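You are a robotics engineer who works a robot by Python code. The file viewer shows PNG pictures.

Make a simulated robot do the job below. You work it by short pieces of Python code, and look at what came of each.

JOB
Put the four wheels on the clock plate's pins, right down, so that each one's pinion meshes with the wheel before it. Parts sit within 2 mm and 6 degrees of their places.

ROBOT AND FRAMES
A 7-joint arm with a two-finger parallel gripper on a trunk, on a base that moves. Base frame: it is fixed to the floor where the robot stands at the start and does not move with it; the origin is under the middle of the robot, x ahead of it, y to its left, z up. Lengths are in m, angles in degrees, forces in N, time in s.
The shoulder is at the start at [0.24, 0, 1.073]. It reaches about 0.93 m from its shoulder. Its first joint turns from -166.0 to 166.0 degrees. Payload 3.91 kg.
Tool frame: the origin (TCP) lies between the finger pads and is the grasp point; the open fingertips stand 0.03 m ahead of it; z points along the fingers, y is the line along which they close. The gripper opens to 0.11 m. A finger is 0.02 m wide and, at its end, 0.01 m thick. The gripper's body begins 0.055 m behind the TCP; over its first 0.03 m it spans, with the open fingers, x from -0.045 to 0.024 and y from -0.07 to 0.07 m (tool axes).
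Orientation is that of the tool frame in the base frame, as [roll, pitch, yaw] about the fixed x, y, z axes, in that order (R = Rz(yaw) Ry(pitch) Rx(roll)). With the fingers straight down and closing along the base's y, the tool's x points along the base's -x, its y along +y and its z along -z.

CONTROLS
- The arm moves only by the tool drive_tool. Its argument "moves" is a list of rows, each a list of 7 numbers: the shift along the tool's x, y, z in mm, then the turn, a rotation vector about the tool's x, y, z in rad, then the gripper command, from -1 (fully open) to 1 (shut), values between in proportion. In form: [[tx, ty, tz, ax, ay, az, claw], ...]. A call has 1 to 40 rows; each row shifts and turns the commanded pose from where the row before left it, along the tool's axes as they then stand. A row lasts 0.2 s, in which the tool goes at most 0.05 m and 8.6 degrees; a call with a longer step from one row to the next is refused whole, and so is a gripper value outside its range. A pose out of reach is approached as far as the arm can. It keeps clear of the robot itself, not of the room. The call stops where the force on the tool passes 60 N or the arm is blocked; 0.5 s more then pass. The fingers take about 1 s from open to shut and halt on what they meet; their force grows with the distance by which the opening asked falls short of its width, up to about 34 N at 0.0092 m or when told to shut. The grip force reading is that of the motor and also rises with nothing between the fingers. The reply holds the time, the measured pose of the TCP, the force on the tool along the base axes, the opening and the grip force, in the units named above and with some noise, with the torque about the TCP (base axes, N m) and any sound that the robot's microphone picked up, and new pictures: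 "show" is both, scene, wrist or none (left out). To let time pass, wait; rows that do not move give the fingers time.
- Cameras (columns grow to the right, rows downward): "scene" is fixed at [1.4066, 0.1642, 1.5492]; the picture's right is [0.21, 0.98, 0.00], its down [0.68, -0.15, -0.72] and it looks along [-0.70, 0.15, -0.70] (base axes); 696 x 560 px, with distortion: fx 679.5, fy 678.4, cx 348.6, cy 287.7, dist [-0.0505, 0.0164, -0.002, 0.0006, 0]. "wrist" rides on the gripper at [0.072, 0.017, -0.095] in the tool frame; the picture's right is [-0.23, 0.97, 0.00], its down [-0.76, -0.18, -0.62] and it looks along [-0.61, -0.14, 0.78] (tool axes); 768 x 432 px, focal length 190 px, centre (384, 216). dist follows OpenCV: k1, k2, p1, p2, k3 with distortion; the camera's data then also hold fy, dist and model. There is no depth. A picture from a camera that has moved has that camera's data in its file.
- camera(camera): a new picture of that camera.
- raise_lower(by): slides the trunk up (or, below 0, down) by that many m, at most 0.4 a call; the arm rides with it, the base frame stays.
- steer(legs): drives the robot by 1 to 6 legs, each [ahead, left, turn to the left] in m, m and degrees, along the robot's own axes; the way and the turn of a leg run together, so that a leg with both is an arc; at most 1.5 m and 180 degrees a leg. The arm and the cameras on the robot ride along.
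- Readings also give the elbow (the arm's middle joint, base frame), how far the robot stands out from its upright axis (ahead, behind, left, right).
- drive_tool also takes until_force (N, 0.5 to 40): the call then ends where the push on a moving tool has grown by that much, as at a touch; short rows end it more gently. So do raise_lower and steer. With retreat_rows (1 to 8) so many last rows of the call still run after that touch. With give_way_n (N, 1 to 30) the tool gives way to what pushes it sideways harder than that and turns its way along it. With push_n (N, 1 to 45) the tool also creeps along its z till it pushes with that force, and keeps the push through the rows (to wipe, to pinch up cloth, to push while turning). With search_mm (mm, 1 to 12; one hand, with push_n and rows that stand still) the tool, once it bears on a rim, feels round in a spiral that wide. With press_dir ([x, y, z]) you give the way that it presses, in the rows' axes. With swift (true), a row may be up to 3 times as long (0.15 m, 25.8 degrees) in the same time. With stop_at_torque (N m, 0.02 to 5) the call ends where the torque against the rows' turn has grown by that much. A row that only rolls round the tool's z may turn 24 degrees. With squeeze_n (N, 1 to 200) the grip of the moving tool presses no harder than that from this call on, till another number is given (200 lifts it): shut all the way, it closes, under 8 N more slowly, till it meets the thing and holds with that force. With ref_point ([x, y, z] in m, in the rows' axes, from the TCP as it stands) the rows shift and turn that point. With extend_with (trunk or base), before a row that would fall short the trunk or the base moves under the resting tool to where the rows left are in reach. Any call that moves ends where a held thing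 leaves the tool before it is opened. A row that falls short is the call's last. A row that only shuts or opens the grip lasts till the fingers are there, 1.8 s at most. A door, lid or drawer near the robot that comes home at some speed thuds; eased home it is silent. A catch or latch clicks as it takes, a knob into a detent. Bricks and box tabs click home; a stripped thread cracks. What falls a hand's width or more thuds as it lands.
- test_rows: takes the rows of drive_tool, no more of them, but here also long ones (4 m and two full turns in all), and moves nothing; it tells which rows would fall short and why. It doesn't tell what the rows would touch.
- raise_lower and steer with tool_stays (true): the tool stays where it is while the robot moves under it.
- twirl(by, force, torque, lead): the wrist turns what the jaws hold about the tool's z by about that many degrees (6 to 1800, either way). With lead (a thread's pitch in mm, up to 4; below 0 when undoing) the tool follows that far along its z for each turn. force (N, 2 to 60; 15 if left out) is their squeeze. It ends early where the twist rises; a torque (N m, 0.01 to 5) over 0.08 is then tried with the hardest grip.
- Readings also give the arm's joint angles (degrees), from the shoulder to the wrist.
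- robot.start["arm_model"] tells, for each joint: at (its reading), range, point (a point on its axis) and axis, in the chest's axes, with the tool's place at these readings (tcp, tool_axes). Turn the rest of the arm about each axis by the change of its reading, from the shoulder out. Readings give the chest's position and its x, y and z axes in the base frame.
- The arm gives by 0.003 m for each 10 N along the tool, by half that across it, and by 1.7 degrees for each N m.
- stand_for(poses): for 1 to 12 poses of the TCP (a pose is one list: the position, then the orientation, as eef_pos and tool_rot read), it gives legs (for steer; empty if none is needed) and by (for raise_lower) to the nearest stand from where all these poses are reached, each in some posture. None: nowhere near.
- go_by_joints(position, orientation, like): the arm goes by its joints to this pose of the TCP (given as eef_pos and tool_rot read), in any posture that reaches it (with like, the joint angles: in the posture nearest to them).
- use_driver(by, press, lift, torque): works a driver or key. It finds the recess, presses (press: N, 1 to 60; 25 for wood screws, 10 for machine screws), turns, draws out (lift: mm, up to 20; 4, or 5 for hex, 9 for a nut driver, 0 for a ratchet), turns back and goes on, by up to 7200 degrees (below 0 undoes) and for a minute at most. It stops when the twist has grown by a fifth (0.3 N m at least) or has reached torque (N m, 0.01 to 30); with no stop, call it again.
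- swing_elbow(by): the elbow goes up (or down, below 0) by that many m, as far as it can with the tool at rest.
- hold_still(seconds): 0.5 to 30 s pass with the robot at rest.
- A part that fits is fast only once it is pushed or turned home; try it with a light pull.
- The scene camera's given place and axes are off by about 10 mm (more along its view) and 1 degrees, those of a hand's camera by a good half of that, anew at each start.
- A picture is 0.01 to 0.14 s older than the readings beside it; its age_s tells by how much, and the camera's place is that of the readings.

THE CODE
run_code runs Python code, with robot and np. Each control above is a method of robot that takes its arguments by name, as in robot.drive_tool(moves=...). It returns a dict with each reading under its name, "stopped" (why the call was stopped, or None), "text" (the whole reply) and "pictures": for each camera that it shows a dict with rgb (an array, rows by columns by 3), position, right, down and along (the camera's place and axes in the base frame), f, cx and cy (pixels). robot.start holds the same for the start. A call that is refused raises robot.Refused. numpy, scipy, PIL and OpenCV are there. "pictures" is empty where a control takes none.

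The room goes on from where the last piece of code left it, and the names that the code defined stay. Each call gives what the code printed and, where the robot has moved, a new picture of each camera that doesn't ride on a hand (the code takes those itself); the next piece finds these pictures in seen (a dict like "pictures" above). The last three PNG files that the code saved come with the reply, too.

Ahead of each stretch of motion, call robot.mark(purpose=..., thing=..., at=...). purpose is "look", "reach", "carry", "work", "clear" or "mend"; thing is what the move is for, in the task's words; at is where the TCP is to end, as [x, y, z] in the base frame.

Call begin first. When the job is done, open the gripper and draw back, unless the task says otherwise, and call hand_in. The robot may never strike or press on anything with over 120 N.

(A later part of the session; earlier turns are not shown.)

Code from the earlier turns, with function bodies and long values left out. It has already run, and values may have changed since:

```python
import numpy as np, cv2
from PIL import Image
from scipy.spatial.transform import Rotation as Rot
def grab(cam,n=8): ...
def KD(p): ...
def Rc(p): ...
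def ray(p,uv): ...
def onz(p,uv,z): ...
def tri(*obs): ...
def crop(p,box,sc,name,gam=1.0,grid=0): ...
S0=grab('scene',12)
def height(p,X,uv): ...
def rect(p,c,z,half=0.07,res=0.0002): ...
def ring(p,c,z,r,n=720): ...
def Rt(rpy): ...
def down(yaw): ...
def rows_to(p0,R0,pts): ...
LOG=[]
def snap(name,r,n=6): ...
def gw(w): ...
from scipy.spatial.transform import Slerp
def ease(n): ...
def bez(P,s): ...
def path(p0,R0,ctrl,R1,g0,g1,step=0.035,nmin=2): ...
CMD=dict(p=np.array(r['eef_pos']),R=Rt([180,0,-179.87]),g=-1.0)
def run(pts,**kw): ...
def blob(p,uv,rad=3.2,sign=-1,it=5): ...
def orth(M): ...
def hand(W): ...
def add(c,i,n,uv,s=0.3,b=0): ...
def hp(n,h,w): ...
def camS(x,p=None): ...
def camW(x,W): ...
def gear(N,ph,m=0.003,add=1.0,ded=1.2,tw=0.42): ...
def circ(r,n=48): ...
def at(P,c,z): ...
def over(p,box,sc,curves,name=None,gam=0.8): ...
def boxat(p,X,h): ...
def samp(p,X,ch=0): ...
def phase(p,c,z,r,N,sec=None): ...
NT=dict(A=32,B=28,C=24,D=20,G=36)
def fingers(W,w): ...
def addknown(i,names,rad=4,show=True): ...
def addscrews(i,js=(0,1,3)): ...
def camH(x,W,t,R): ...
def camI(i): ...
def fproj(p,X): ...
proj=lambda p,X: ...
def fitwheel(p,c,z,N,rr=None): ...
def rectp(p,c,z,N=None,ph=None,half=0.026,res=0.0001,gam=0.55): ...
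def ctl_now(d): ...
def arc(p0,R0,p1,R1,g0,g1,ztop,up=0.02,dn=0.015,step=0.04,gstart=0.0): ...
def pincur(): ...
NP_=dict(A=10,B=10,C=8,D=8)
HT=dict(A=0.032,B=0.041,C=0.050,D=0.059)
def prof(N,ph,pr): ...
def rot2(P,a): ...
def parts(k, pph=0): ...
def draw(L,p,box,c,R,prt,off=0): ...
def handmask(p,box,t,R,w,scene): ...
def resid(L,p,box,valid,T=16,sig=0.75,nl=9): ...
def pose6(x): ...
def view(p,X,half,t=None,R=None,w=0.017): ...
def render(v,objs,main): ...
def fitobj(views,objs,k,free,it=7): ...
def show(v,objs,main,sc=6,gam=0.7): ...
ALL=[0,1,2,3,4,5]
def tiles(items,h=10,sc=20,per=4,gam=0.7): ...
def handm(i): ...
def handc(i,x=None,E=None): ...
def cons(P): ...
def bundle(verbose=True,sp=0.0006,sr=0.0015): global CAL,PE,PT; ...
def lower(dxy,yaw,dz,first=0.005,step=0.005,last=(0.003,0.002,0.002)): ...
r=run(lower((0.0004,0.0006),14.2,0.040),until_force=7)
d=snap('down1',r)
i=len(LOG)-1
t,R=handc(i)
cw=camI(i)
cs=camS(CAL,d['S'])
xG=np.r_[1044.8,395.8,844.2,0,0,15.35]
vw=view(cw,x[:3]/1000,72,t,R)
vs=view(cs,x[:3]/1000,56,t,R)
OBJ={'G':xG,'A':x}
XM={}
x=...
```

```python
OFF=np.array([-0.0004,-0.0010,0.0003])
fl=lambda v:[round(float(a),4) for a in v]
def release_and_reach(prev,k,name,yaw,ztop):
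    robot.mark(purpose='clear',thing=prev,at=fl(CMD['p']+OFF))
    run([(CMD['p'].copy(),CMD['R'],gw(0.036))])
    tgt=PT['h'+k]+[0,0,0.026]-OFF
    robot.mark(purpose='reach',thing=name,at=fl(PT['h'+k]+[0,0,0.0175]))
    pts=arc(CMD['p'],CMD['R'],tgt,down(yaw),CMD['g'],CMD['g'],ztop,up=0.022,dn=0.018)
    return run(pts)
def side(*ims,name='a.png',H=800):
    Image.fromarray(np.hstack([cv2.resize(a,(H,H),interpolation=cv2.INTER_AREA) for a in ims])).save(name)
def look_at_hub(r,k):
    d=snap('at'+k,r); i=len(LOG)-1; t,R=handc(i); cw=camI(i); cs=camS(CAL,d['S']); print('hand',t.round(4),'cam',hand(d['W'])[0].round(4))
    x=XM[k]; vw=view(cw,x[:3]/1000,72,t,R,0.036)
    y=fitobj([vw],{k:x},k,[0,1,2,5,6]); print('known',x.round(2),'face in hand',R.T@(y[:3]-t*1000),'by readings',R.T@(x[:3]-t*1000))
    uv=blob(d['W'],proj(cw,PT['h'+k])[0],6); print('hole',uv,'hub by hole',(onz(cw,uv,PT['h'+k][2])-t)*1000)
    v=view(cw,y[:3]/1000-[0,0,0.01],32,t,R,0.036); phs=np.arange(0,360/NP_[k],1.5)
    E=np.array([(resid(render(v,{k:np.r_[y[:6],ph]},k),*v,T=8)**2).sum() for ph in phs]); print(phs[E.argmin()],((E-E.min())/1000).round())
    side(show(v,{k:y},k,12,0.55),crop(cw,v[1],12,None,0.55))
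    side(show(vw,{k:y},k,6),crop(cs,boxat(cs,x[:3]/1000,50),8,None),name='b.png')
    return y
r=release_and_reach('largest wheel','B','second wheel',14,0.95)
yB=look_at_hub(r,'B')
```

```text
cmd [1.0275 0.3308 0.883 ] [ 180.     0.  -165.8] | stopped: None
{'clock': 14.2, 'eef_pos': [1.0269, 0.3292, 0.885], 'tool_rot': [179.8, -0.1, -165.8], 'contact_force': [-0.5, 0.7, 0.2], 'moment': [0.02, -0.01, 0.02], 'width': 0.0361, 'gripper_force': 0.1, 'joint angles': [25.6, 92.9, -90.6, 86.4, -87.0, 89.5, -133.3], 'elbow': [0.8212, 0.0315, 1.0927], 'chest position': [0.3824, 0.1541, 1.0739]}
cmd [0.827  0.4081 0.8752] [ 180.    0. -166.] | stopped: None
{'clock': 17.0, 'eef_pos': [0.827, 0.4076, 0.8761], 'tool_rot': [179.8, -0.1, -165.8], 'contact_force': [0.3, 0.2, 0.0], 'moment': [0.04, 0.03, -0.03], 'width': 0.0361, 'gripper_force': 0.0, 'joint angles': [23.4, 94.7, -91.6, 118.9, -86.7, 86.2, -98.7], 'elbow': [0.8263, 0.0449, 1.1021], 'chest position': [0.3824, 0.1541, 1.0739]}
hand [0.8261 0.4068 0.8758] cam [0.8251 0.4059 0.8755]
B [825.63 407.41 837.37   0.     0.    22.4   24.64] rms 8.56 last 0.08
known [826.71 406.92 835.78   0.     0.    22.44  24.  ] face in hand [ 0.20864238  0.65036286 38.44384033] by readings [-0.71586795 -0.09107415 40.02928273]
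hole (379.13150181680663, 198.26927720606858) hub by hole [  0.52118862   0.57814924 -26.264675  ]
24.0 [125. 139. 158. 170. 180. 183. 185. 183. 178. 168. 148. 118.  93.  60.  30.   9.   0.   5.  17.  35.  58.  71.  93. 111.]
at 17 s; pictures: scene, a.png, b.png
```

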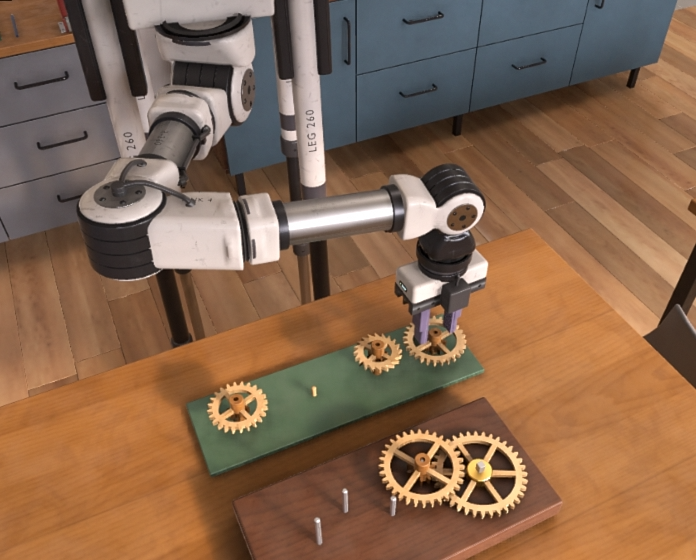

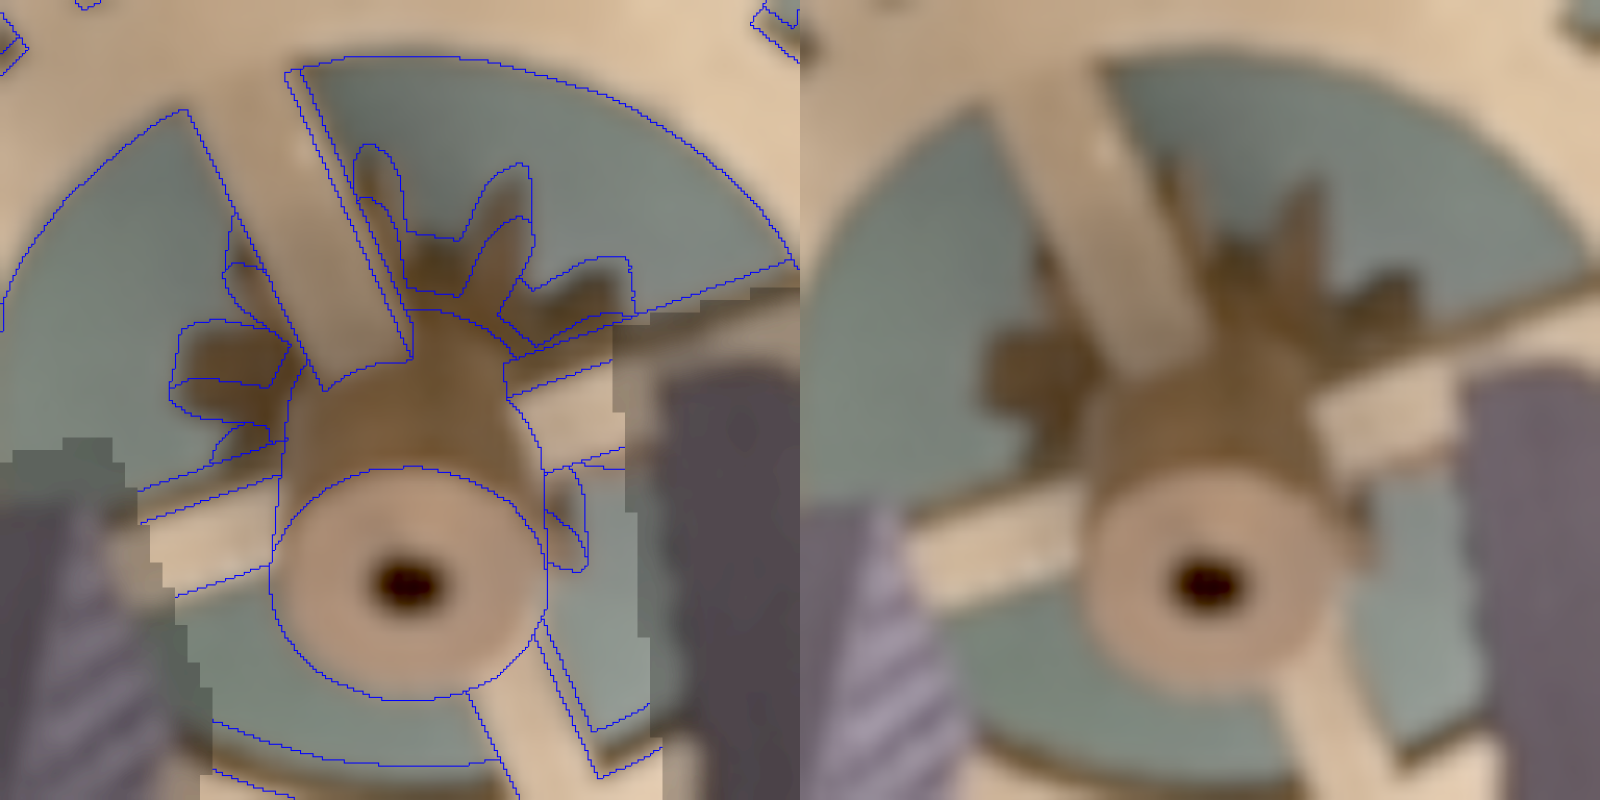

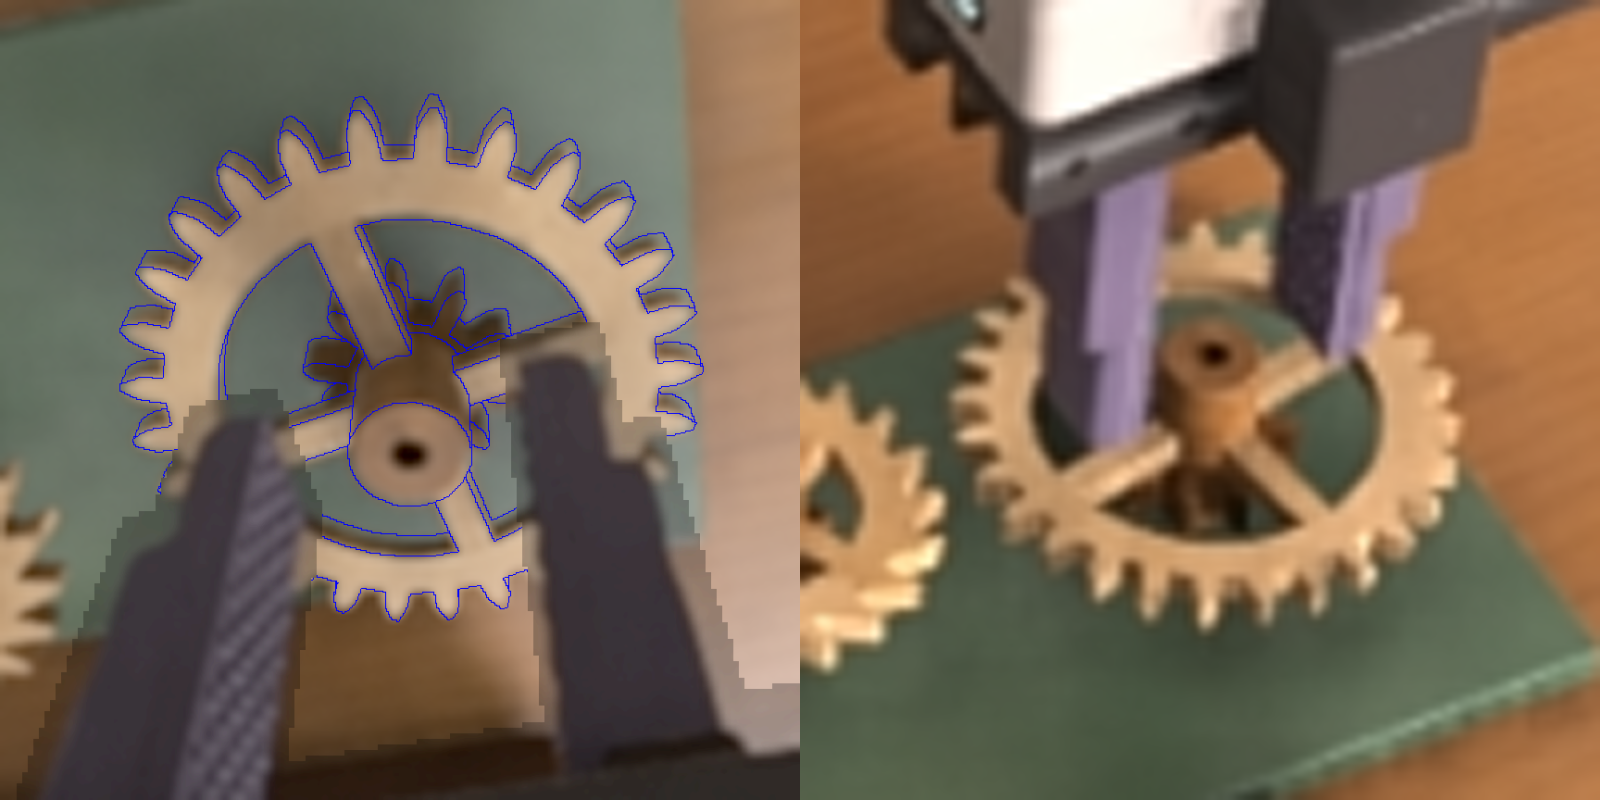

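```python
PIN={'G':PT['g'],'A':PT['b1'],'B':PT['b2'],'C':PT['b3'],'D':PT['b4']}
def need(prev,k,xprev,xk):
    dv=PIN[k]-PIN[prev]; th=np.degrees(np.arctan2(dv[1],dv[0])); N=NT[prev]; n=NP_[k]
    wrap=lambda a,p:(a+p/2)%p-p/2
    e=wrap(xprev[5]-th,360/N); leaf=th+180-e*N/n+180/n
    return wrap(leaf-(xk[5]+xk[6]),360/n)
cs=camS(CAL,LOG[-1]['S']); vs=view(cs,OBJ['A'][:3]/1000,56)
xa=fitobj([vs],OBJ,'A',[1,2,5]); print('turn',need('A','B',xa,yB),need('A','B',OBJ['A'],yB))
def grip(k,name,dxyz):
    tgt=CMD['p']+dxyz
    robot.mark(purpose='reach',thing=name,at=fl(PT['h'+k]+[0,0,0.0175]))
    r=run(path(CMD['p'],CMD['R'],[tgt],CMD['R'],CMD['g'],gw(0.028),nmin=3)+[(tgt,CMD['R'],1.0)],squeeze_n=30)
    d=snap('grip'+k,r); i=len(LOG)-1; t,R=handc(i); cw=camI(i); cs=camS(CAL,d['S']); print(t)
    x=XM[k]; vw=view(cw,x[:3]/1000,72,t,R)
    y=fitobj([vw],{k:x},k,ALL+[6]); print('in hand',R.T@(y[:3]-t*1000),blob(d['W'],(378.3,203.5),6))
    side(show(vw,{k:y},k,6),crop(cs,boxat(cs,x[:3]/1000,50),8,None))
    return y
gB=grip('B','second wheel',[0.0003,0.0005,-0.0085])
```

```text
A [1027.18  329.68  852.2     0.31   -0.29   43.5   -21.7 ] rms 19.57 last 0.07
turn -5.119290335550772 -5.67662071067187
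cmd [0.8273 0.4086 0.8667] [ 180.    0. -166.] | stopped: None
{'clock': 19.0, 'eef_pos': [0.827, 0.4078, 0.8676], 'tool_rot': [179.9, -0.1, -165.8], 'contact_force': [0.3, 0.3, -0.1], 'moment': [-0.01, -0.05, -0.01], 'width': 0.0167, 'gripper_force': 30.8, 'joint angles': [23.1, 94.1, -92.7, 118.6, -87.6, 85.6, -98.8], 'elbow': [0.8271, 0.0456, 1.0971], 'chest position': [0.3824, 0.1541, 1.0739]}
[0.82633899 0.40724766 0.86699408]
B [825.15 407.06 836.71  -0.16  -0.59  22.29  24.49] rms 7.37 last 0.04
in hand [ 1.16531555  0.04234419 30.28763959] (377.78119046718086, 203.1979056372636)
at 19 s; pictures: scene, a.png
```

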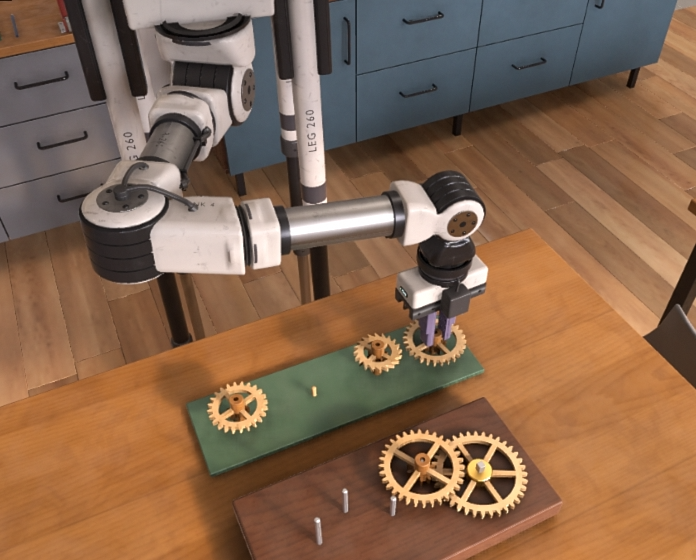

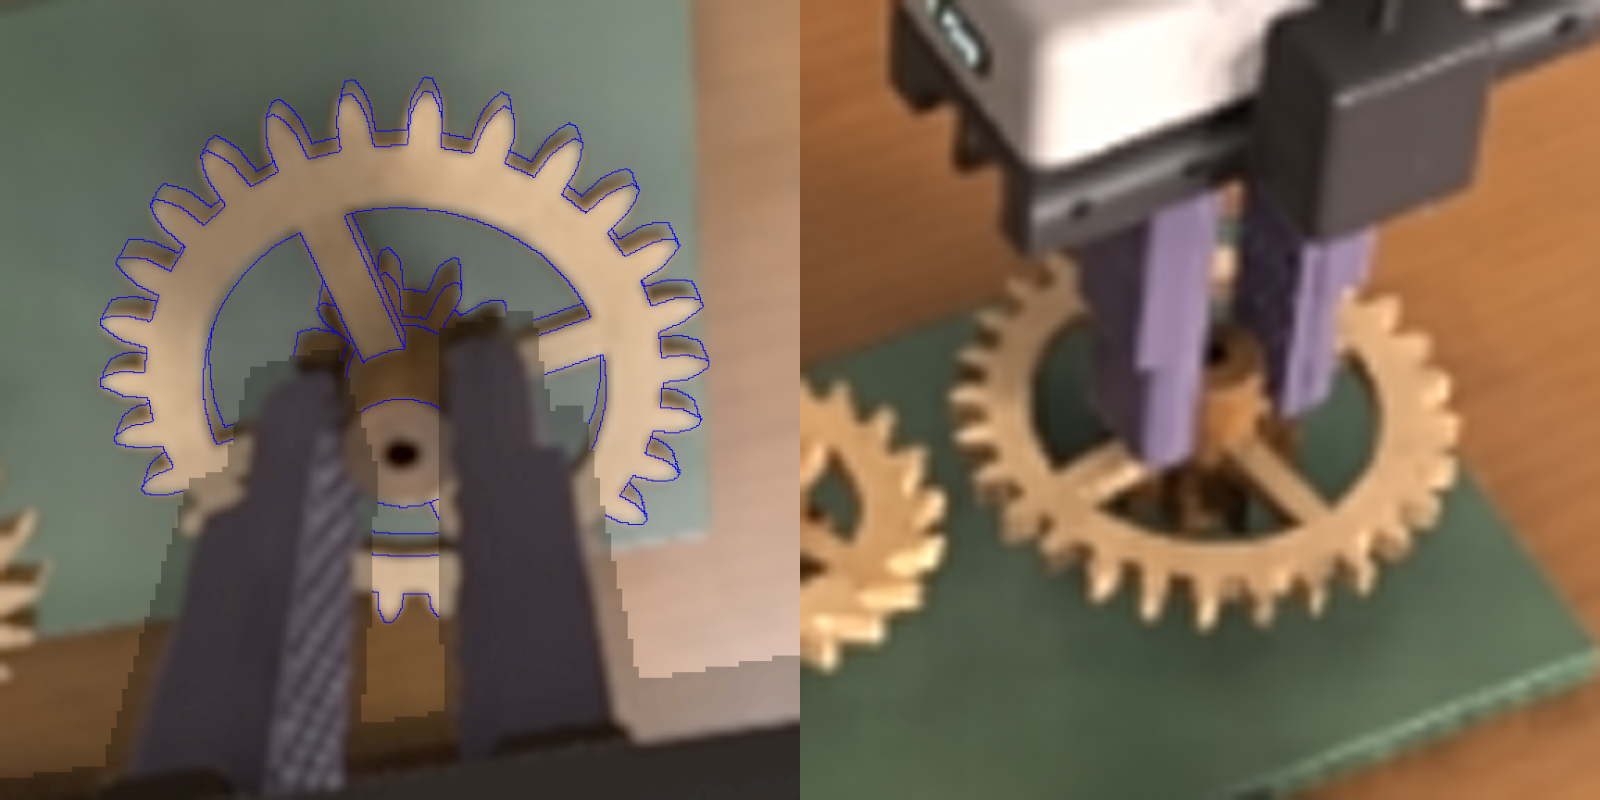

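```python
def ease(n):
    t=np.arange(1,n+1)/n; return 0.5*(0.5-0.5*np.cos(np.pi*t))+0.5*(10*t**3-15*t**4+6*t**5)
IDX=dict(A=1,B=2,C=3,D=4)
def seat(k): return np.r_[PIN[k][:2],PIN[k][2]+HT[k]-0.014+0.0325]
def carry(k,name,yaw,dxy,ztop):
    top=PT['t%d'%IDX[k]][2]+0.003
    tgt=np.r_[PIN[k][:2]+dxy,top+0.008+HT[k]-0.014+0.033]-OFF
    robot.mark(purpose='carry',thing=name,at=fl(seat(k)))
    pts=arc(CMD['p'],CMD['R'],tgt,down(yaw),1,1,ztop,up=0.035,dn=0.01,step=0.037)
    r=run(pts); snap('hover'+k,r); return r
def hoverfit(k,spoke,pph):
    i=len(LOG)-1; d=LOG[i]; t,R=handc(i); cw=camI(i); cs=camS(CAL,d['S']); print('hand',t.round(4),'cam',hand(d['W'])[0].round(4),'hole',blob(d['W'],(378.3,203),6))
    x=np.r_[t*1000-[0,0,32],0,0,spoke,pph]
    vw=view(cw,x[:3]/1000,72,t,R); vs=view(cs,x[:3]/1000,56,t,R)
    xw=fitobj([vw],{**OBJ,k:x},k,ALL); xs=fitobj([vs],{**OBJ,k:xw},k,[0,1]); xb=fitobj([vw,vs],{**OBJ,k:xw},k,ALL)
    print('in hand',R.T@(xw[:3]-t*1000),R.T@(xb[:3]-t*1000),'pin',(PIN[k]*1000).round(2),'pin-wheel',(PIN[k][:2]*1000-xb[:2]).round(2))
    prev='GABCD'['GABCD'.index(k)-1]
    xp=fitobj([view(cw,OBJ[prev][:3]/1000,64,t,R)],{**OBJ,k:xb},prev,[0,1,2,5]); print('prev known',OBJ[prev].round(2),'turn',need(prev,k,xp,xb),need(prev,k,OBJ[prev],xb))
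    cur=[(at(circ(0.003),PT[n+str(j)],PT[n+str(j)][2]),(0,255,0)) for n in 'tb' for j in range(IDX[k],5)]
    side(over(cw,boxat(cw,x[:3]/1000,100),4,cur,gam=0.6),over(cs,boxat(cs,x[:3]/1000-[0,0,0.02],60),7,cur))
    side(show(vw,{**OBJ,k:xb},k,6),show(vs,{**OBJ,k:xb},k,8),name='b.png')
    return xb
r=carry('B','second wheel',8.7,[0.0005,0.0001],1.0)
xb=hoverfit('B',17.0,24.5)
```

```text
cmd [1.0713 0.2845 0.9422] [-180.     0.  -171.3] | stopped: None
{'clock': 22.4, 'eef_pos': [1.0711, 0.2832, 0.9425], 'tool_rot': [179.8, -0.2, -171.2], 'contact_force': [-0.6, -0.2, -0.1], 'moment': [-0.01, -0.04, -0.01], 'width': 0.0167, 'gripper_force': 30.5, 'joint angles': [26.3, 96.3, -86.9, 76.7, -84.4, 94.6, -137.9], 'elbow': [0.819, 0.0297, 1.1184], 'chest position': [0.3817, 0.1543, 1.0762]}
hand [1.0705 0.2834 0.9426] cam [1.0699 0.2836 0.9427] hole (378.2017881367967, 202.9870804477753)
B [1069.29  283.31  912.34   -0.11   -1.     16.83   24.5 ] rms 12.06 last 0.33
B [1071.12  284.04  912.34   -0.11   -1.     16.83   24.5 ] rms 17.18 last 0.05
B [1070.25  283.66  910.98    0.2    -1.4    17.44   24.5 ] rms 14.42 last 0.13
in hand [ 1.11533903  0.04393579 30.27151837] [ 0.11363126  0.23565883 31.62078636] pin [1070.45  283.44  833.93] pin-wheel [ 0.2  -0.22]
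A [1026.34  328.43  855.12    0.31   -0.29   43.29  -21.7 ] rms 12.08 last 0.11
prev known [1027.18  329.53  852.75    0.31   -0.29   43.67  -21.7 ] turn 0.6534328916378769 -0.5675386744328108
at 22 s; pictures: scene, a.png, b.png
```

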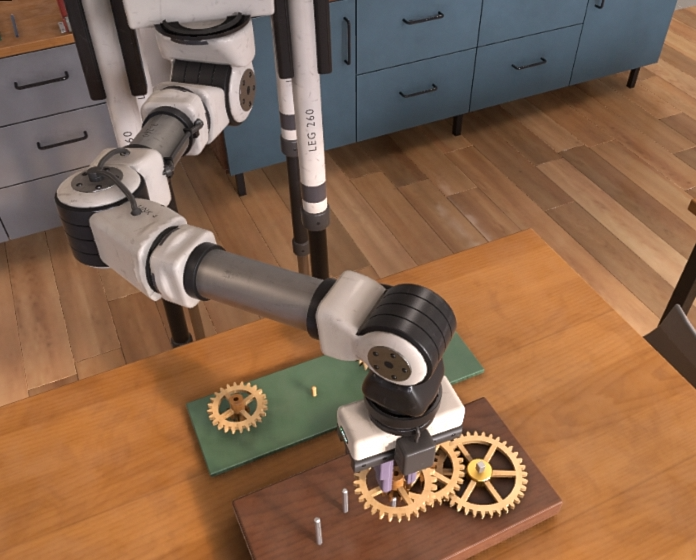

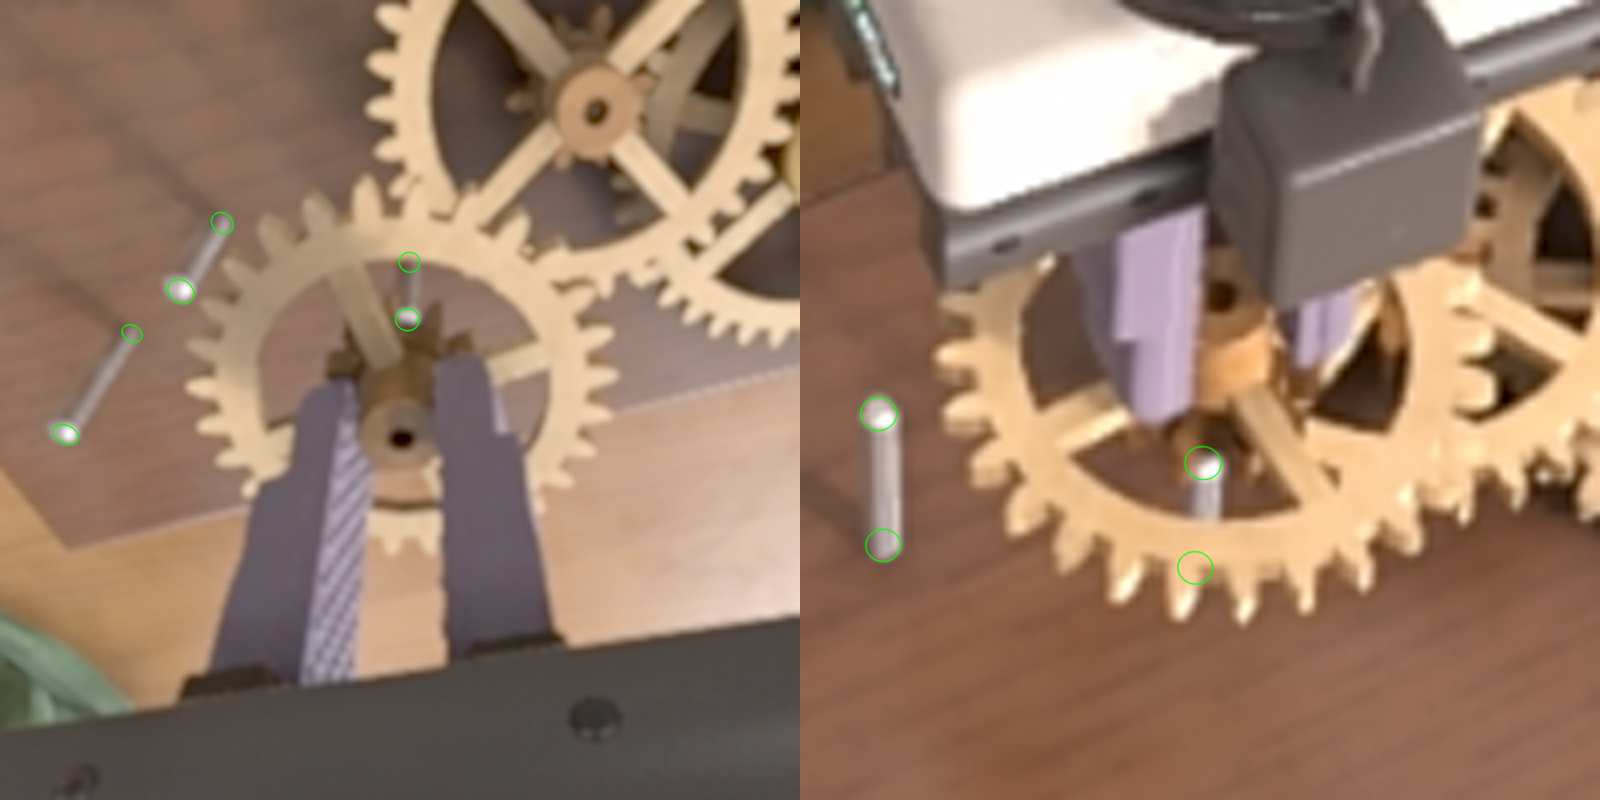

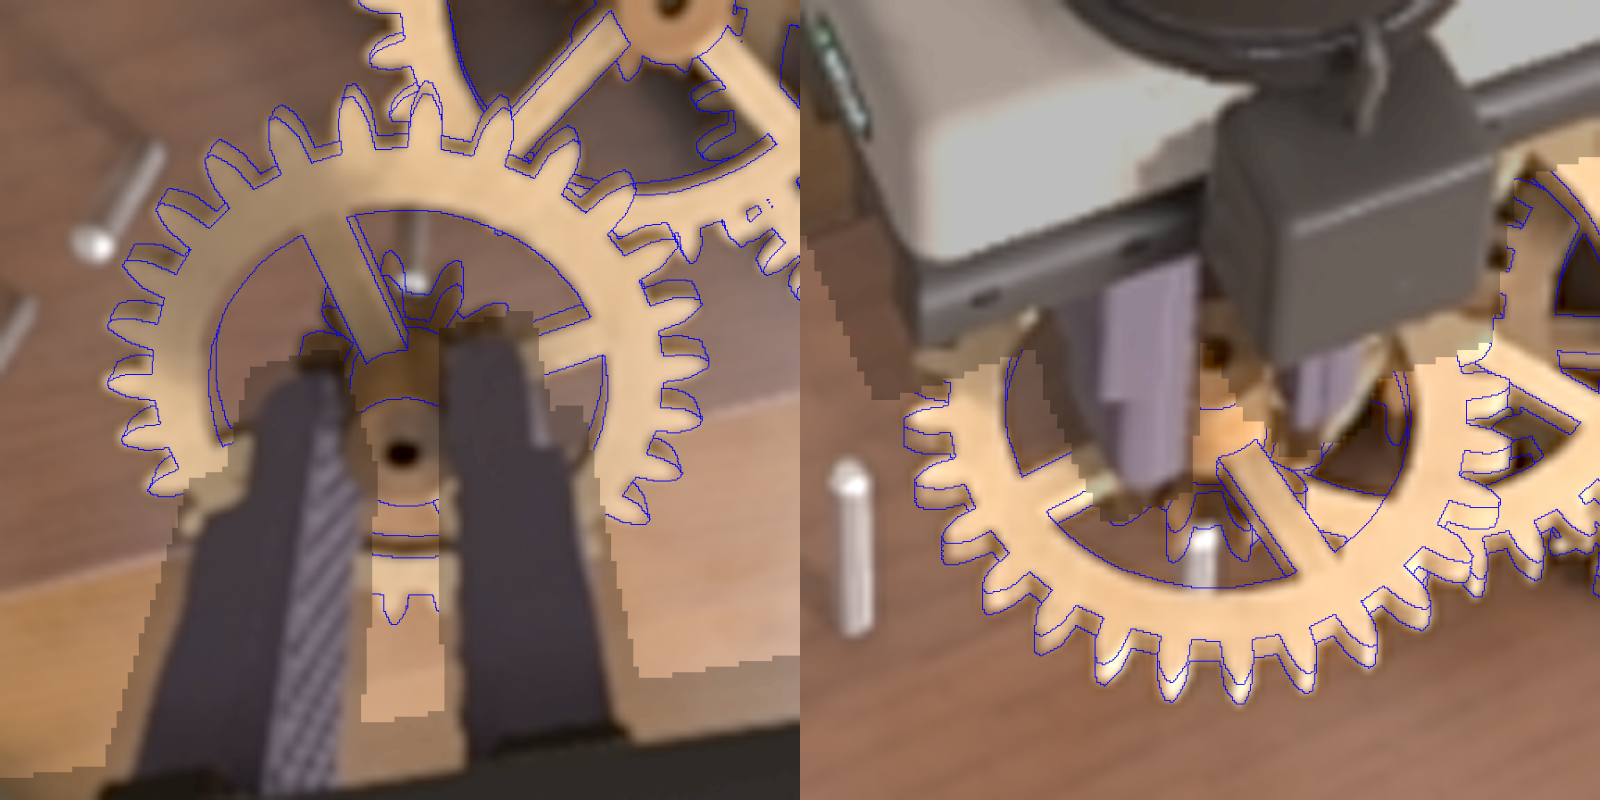

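```python
def downfit(r,k,xb):
    d=snap('down'+k,r); i=len(LOG)-1; t,R=handc(i); cw=camI(i); cs=camS(CAL,d['S'])
    x=np.r_[t*1000-[0,0,32],0,0,xb[5],xb[6]]
    vw=view(cw,x[:3]/1000,72,t,R); vs=view(cs,x[:3]/1000,56,t,R)
    x=fitobj([vw,vs],{**OBJ,k:x},k,ALL); print('hand',t.round(4),'in hand',R.T@(x[:3]-t*1000),'hole',blob(d['W'],(378.3,203),6))
    print('off seat',(x[:3]-PIN[k]*1000-[0,0,HT[k]*1000-14]).round(2))
    side(crop(cw,vw[1],7,None,0.7),crop(cs,vs[1],9,None,0.7)); return x
robot.mark(purpose='carry',thing='second wheel',at=fl(seat('B')))
r=run(lower((0.0,-0.0001),8.7,0.051),until_force=7)
xB=downfit(r,'B',xb)
```

```text
cmd [1.0713 0.2844 0.8912] [-180.     0.  -171.3] | stopped: None
{'clock': 25.3, 'eef_pos': [1.0709, 0.283, 0.893], 'tool_rot': [179.8, -0.1, -171.2], 'contact_force': [0.4, 0.7, 2.5], 'moment': [0.01, -0.04, 0.01], 'width': 0.0167, 'gripper_force': 30.7, 'joint angles': [26.8, 92.7, -89.9, 77.9, -87.3, 90.7, -137.5], 'elbow': [0.8199, 0.0247, 1.0917], 'chest position': [0.3815, 0.1543, 1.0763]}
B [1070.7   283.07  861.48    0.19   -1.11   17.18   24.5 ] rms 11.94 last 0.08
hand [1.0709 0.2829 0.8933] in hand [ 0.09948044  0.08115748 31.84842751] hole (378.45036944270834, 203.16733729378728)
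off seat [ 0.25 -0.37  0.55]
at 25 s; pictures: scene, a.png
```

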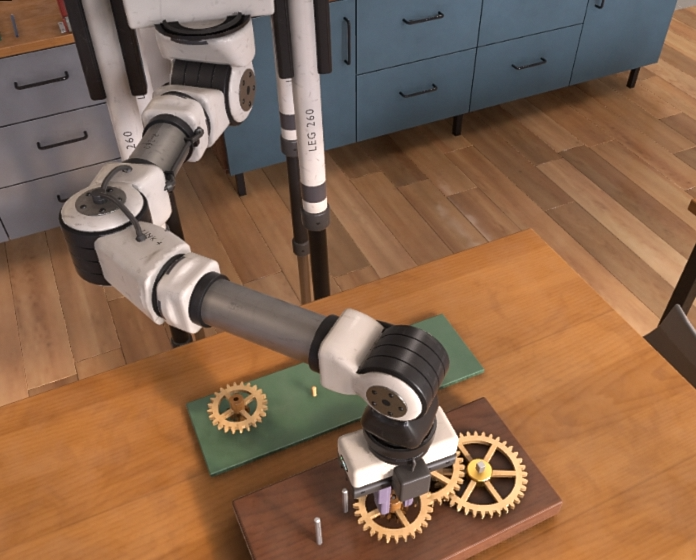

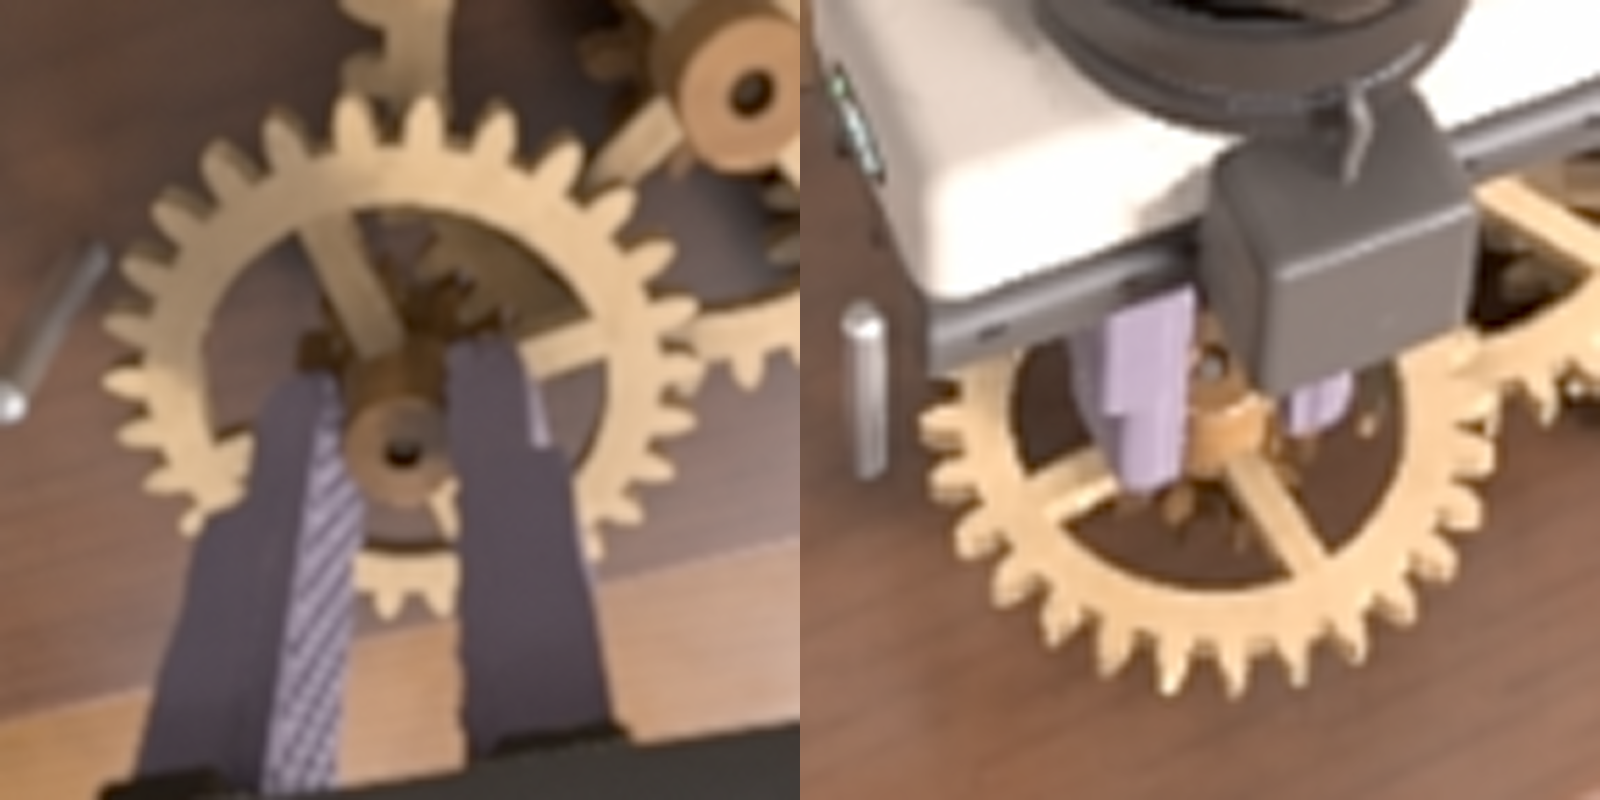

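```python
OBJ['B']=xB; XM['C'][6]=11.5
PP=[(-4.5,1.25),(0,1.5),(1.1,1.1),(2.1,0.4)]
tn=need('B','C',xB,XM['C']); yawC=float(np.round(13-tn/2)); print(tn,yawC)
r=release_and_reach('second wheel','C','third wheel',yawC,0.975)
yC=look_at_hub(r,'C')
cs=camS(CAL,LOG[-1]['S'])
xb2=fitobj([view(cs,OBJ['B'][:3]/1000,48)],OBJ,'B',[1,2,5]); print('turn',need('B','C',xb2,yC),need('B','C',OBJ['B'],yC))
```

```text
-18.887306233618588 22.0
cmd [1.0713 0.2844 0.8912] [-180.     0.  -171.3] | stopped: None
{'clock': 26.0, 'eef_pos': [1.0715, 0.2832, 0.8917], 'tool_rot': [179.8, -0.1, -171.2], 'contact_force': [0.3, -0.1, 0.2], 'moment': [0.0, 0.03, 0.0], 'width': 0.0358, 'gripper_force': 0.0, 'joint angles': [26.8, 92.6, -89.9, 78.0, -87.3, 90.6, -137.5], 'elbow': [0.8199, 0.0247, 1.0917], 'chest position': [0.3816, 0.1543, 1.0761]}
cmd [0.8895 0.1248 0.8843] [ 180.    0. -158.] | stopped: None
{'clock': 29.1, 'eef_pos': [0.8891, 0.1231, 0.8838], 'tool_rot': [-179.8, 0.1, -158.2], 'contact_force': [-0.3, -0.7, 0.0], 'moment': [0.01, -0.03, 0.0], 'width': 0.0358, 'gripper_force': 0.0, 'joint angles': [65.6, 90.5, -88.0, 122.6, -88.8, 91.5, -144.6], 'elbow': [0.6643, -0.158, 1.0789], 'chest position': [0.3824, 0.1534, 1.0733]}
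hand [0.8882 0.123  0.8832] cam [0.8873 0.1229 0.8826]
C [887.62 123.04 846.08   0.     0.    30.38   9.25] rms 6.9 last 0.24
known [889.14 124.07 844.72   0.     0.    30.45  11.5 ] face in hand [ 0.59934246  0.43732434 37.12693131] by readings [-1.18846001  0.8362094  38.48254187]
hole (378.8224746453962, 198.98963719110571) hub by hole [  0.22450671   0.23787114 -24.61540591]
10.5 [67. 56. 39. 23. 15.  6.  2.  0.  4.  9. 17. 24. 31. 40. 51. 59. 66. 70. 75. 84. 86. 90. 94. 95. 95. 93. 95. 88. 87. 81.]
B [1070.7   283.3   861.75    0.19   -1.11   16.94   24.5 ] rms 22.57 last 0.07
turn -15.72925556821636 -16.565317251551093
at 29 s; pictures: scene, a.png, b.png
```

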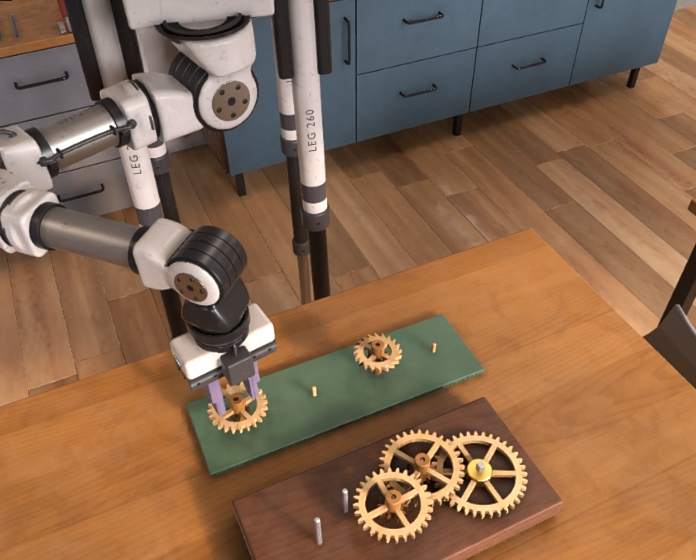

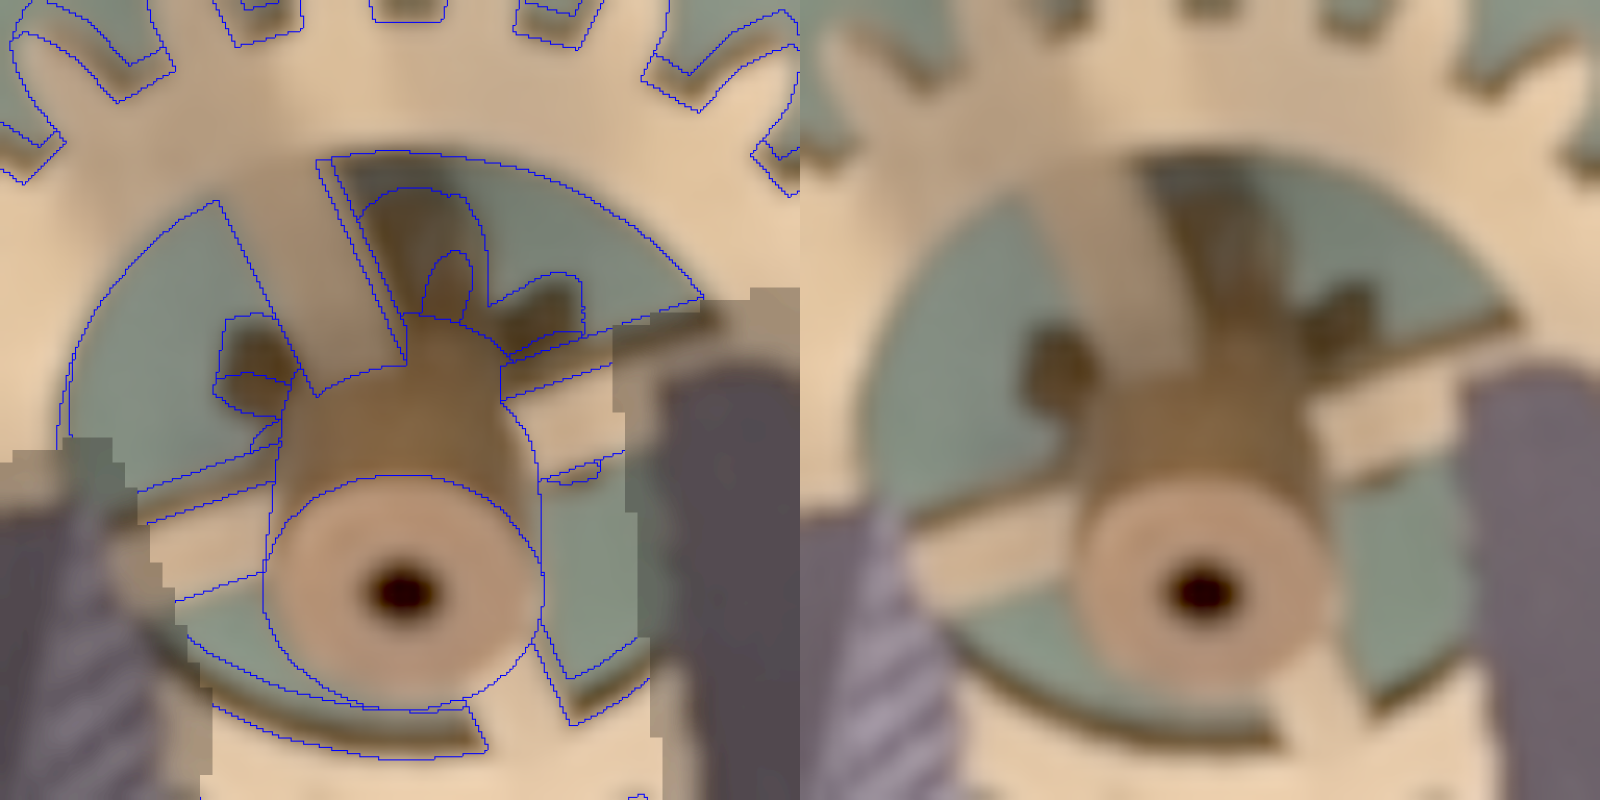

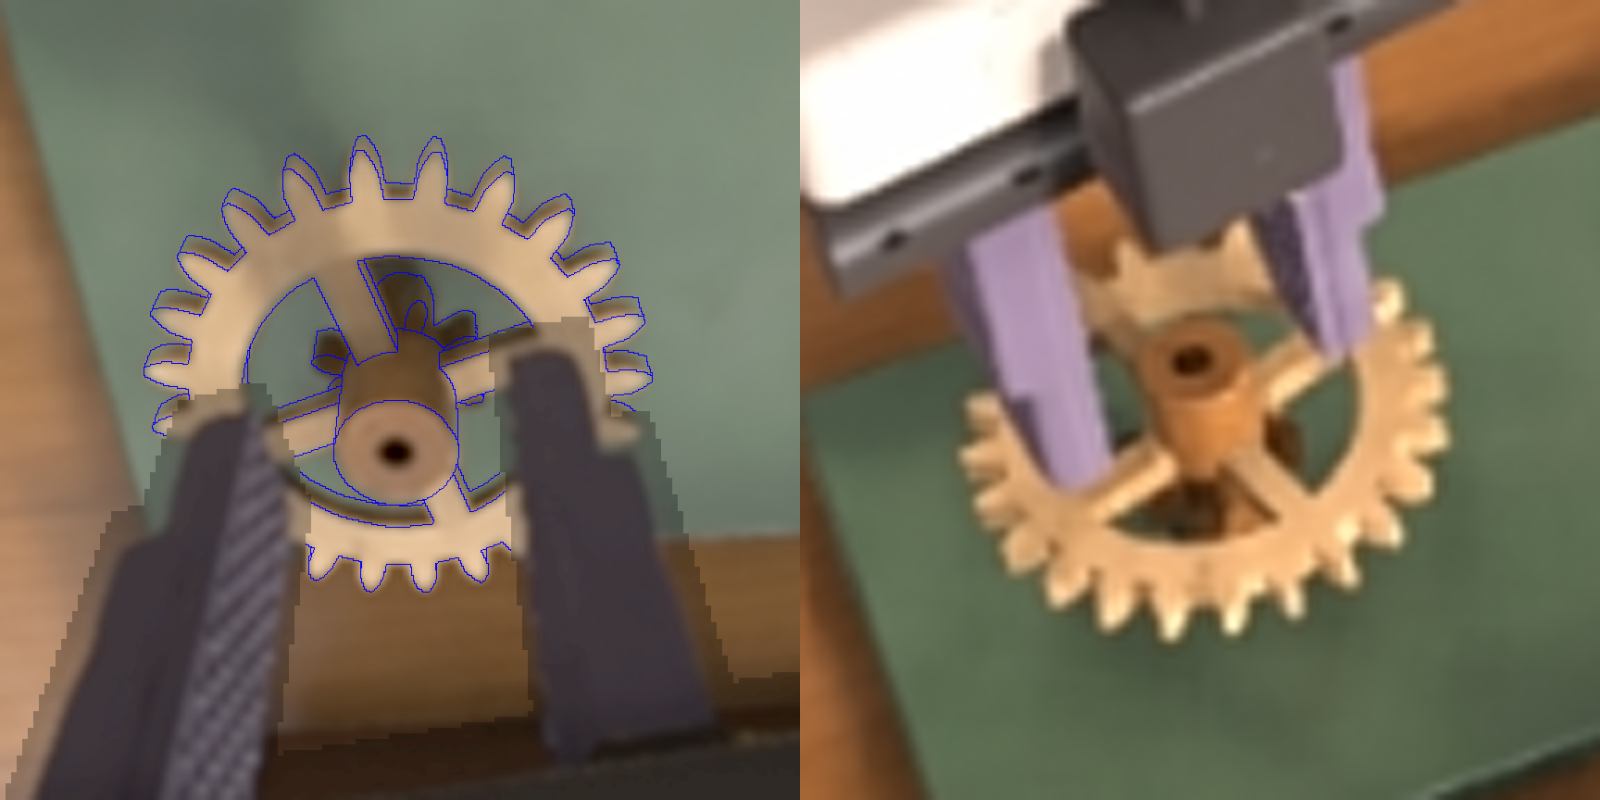

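```python
XM['C'][6]=10.0
gC=grip('C','third wheel',[-0.0001,0.0004,-0.0066])
```

```text
cmd [0.8894 0.1252 0.8777] [ 180.    0. -158.] | stopped: None
{'clock': 30.3, 'eef_pos': [0.89, 0.1247, 0.8777], 'tool_rot': [-180.0, -0.3, -158.2], 'contact_force': [0.5, 0.1, -0.1], 'moment': [-0.01, -0.02, 0.01], 'width': 0.0168, 'gripper_force': 20.2, 'joint angles': [65.3, 90.1, -88.7, 122.2, -89.0, 91.3, -144.7], 'elbow': [0.6643, -0.1568, 1.0758], 'chest position': [0.3824, 0.1534, 1.0732]}
[0.88911147 0.12450222 0.87793965]
C [888.37 124.21 846.02  -0.34  -0.57  30.36   8.71] rms 6.77 last 0.21
in hand [ 0.60209691  0.05224863 31.92858526] (378.09912452625196, 202.76668139481362)
at 30 s; pictures: scene, a.png
```

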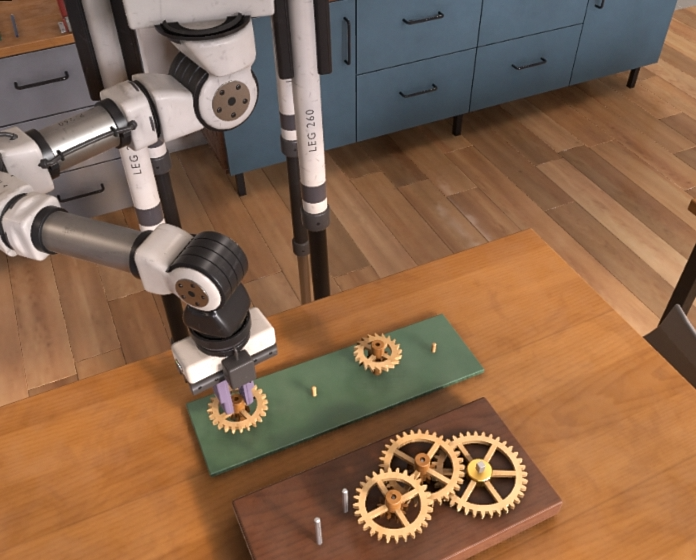

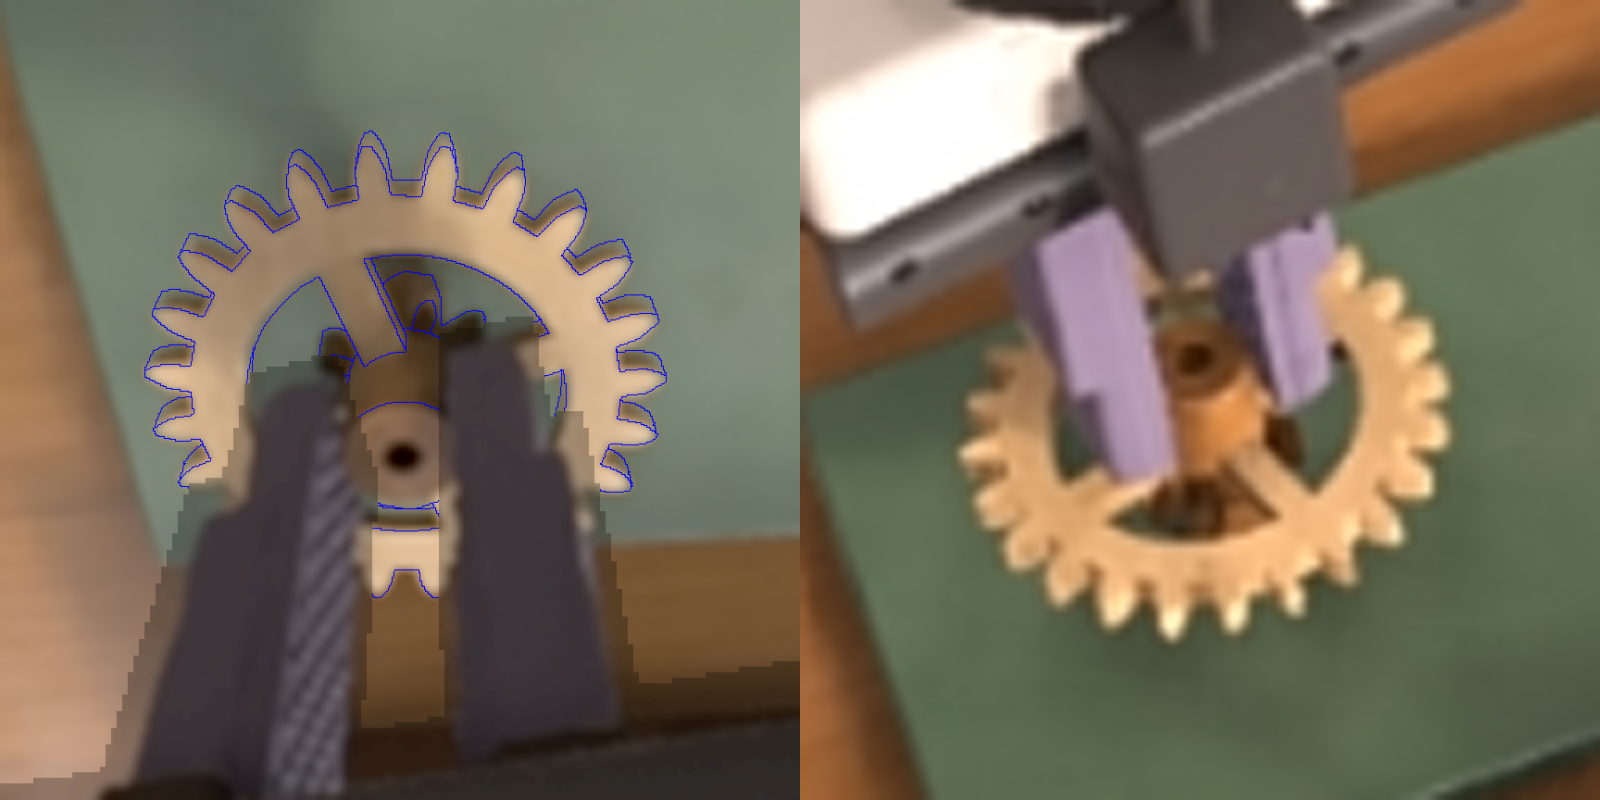

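```python
r=carry('C','third wheel',5.2,[0.0001,0.0001],1.01)
xc=hoverfit('C',13.8,9.8)
```

```text
cmd [1.0556 0.2328 0.9601] [ 180.     0.  -174.8] | stopped: None
{'clock': 33.3, 'eef_pos': [1.0557, 0.2311, 0.9604], 'tool_rot': [-179.9, 0.1, -174.8], 'contact_force': [-0.4, -0.4, -0.8], 'moment': [0.0, -0.02, -0.03], 'width': 0.0168, 'gripper_force': 23.9, 'joint angles': [34.4, 98.3, -85.9, 83.0, -82.3, 95.1, -135.9], 'elbow': [0.7939, -0.0191, 1.1294], 'chest position': [0.3824, 0.1534, 1.0732]}
hand [1.0554 0.2313 0.9606] cam [1.055  0.2315 0.9607] hole (378.4795399083541, 202.44826146496442)
C [1055.04  231.01  928.25   -1.26   -0.84   13.26    9.8 ] rms 13.9 last 0.43
C [1056.58  231.33  928.25   -1.26   -0.84   13.26    9.8 ] rms 17.14 last 0.13
C [1055.68  231.07  927.21   -0.37   -0.61   13.79    9.8 ] rms 15.09 last 0.07
in hand [ 0.35823305 -0.15866388 32.30986283] [-0.29126435 -0.15668901 33.35324627] pin [1055.12  231.74  833.95] pin-wheel [-0.57  0.67]
B [1069.54  283.22  864.01    0.19   -1.11   16.73   24.5 ] rms 13.87 last 0.44
prev known [1070.7   283.07  861.48    0.19   -1.11   17.18   24.5 ] turn 1.030287297756928 -0.5297673276498358
at 33 s; pictures: scene, a.png, b.png
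```

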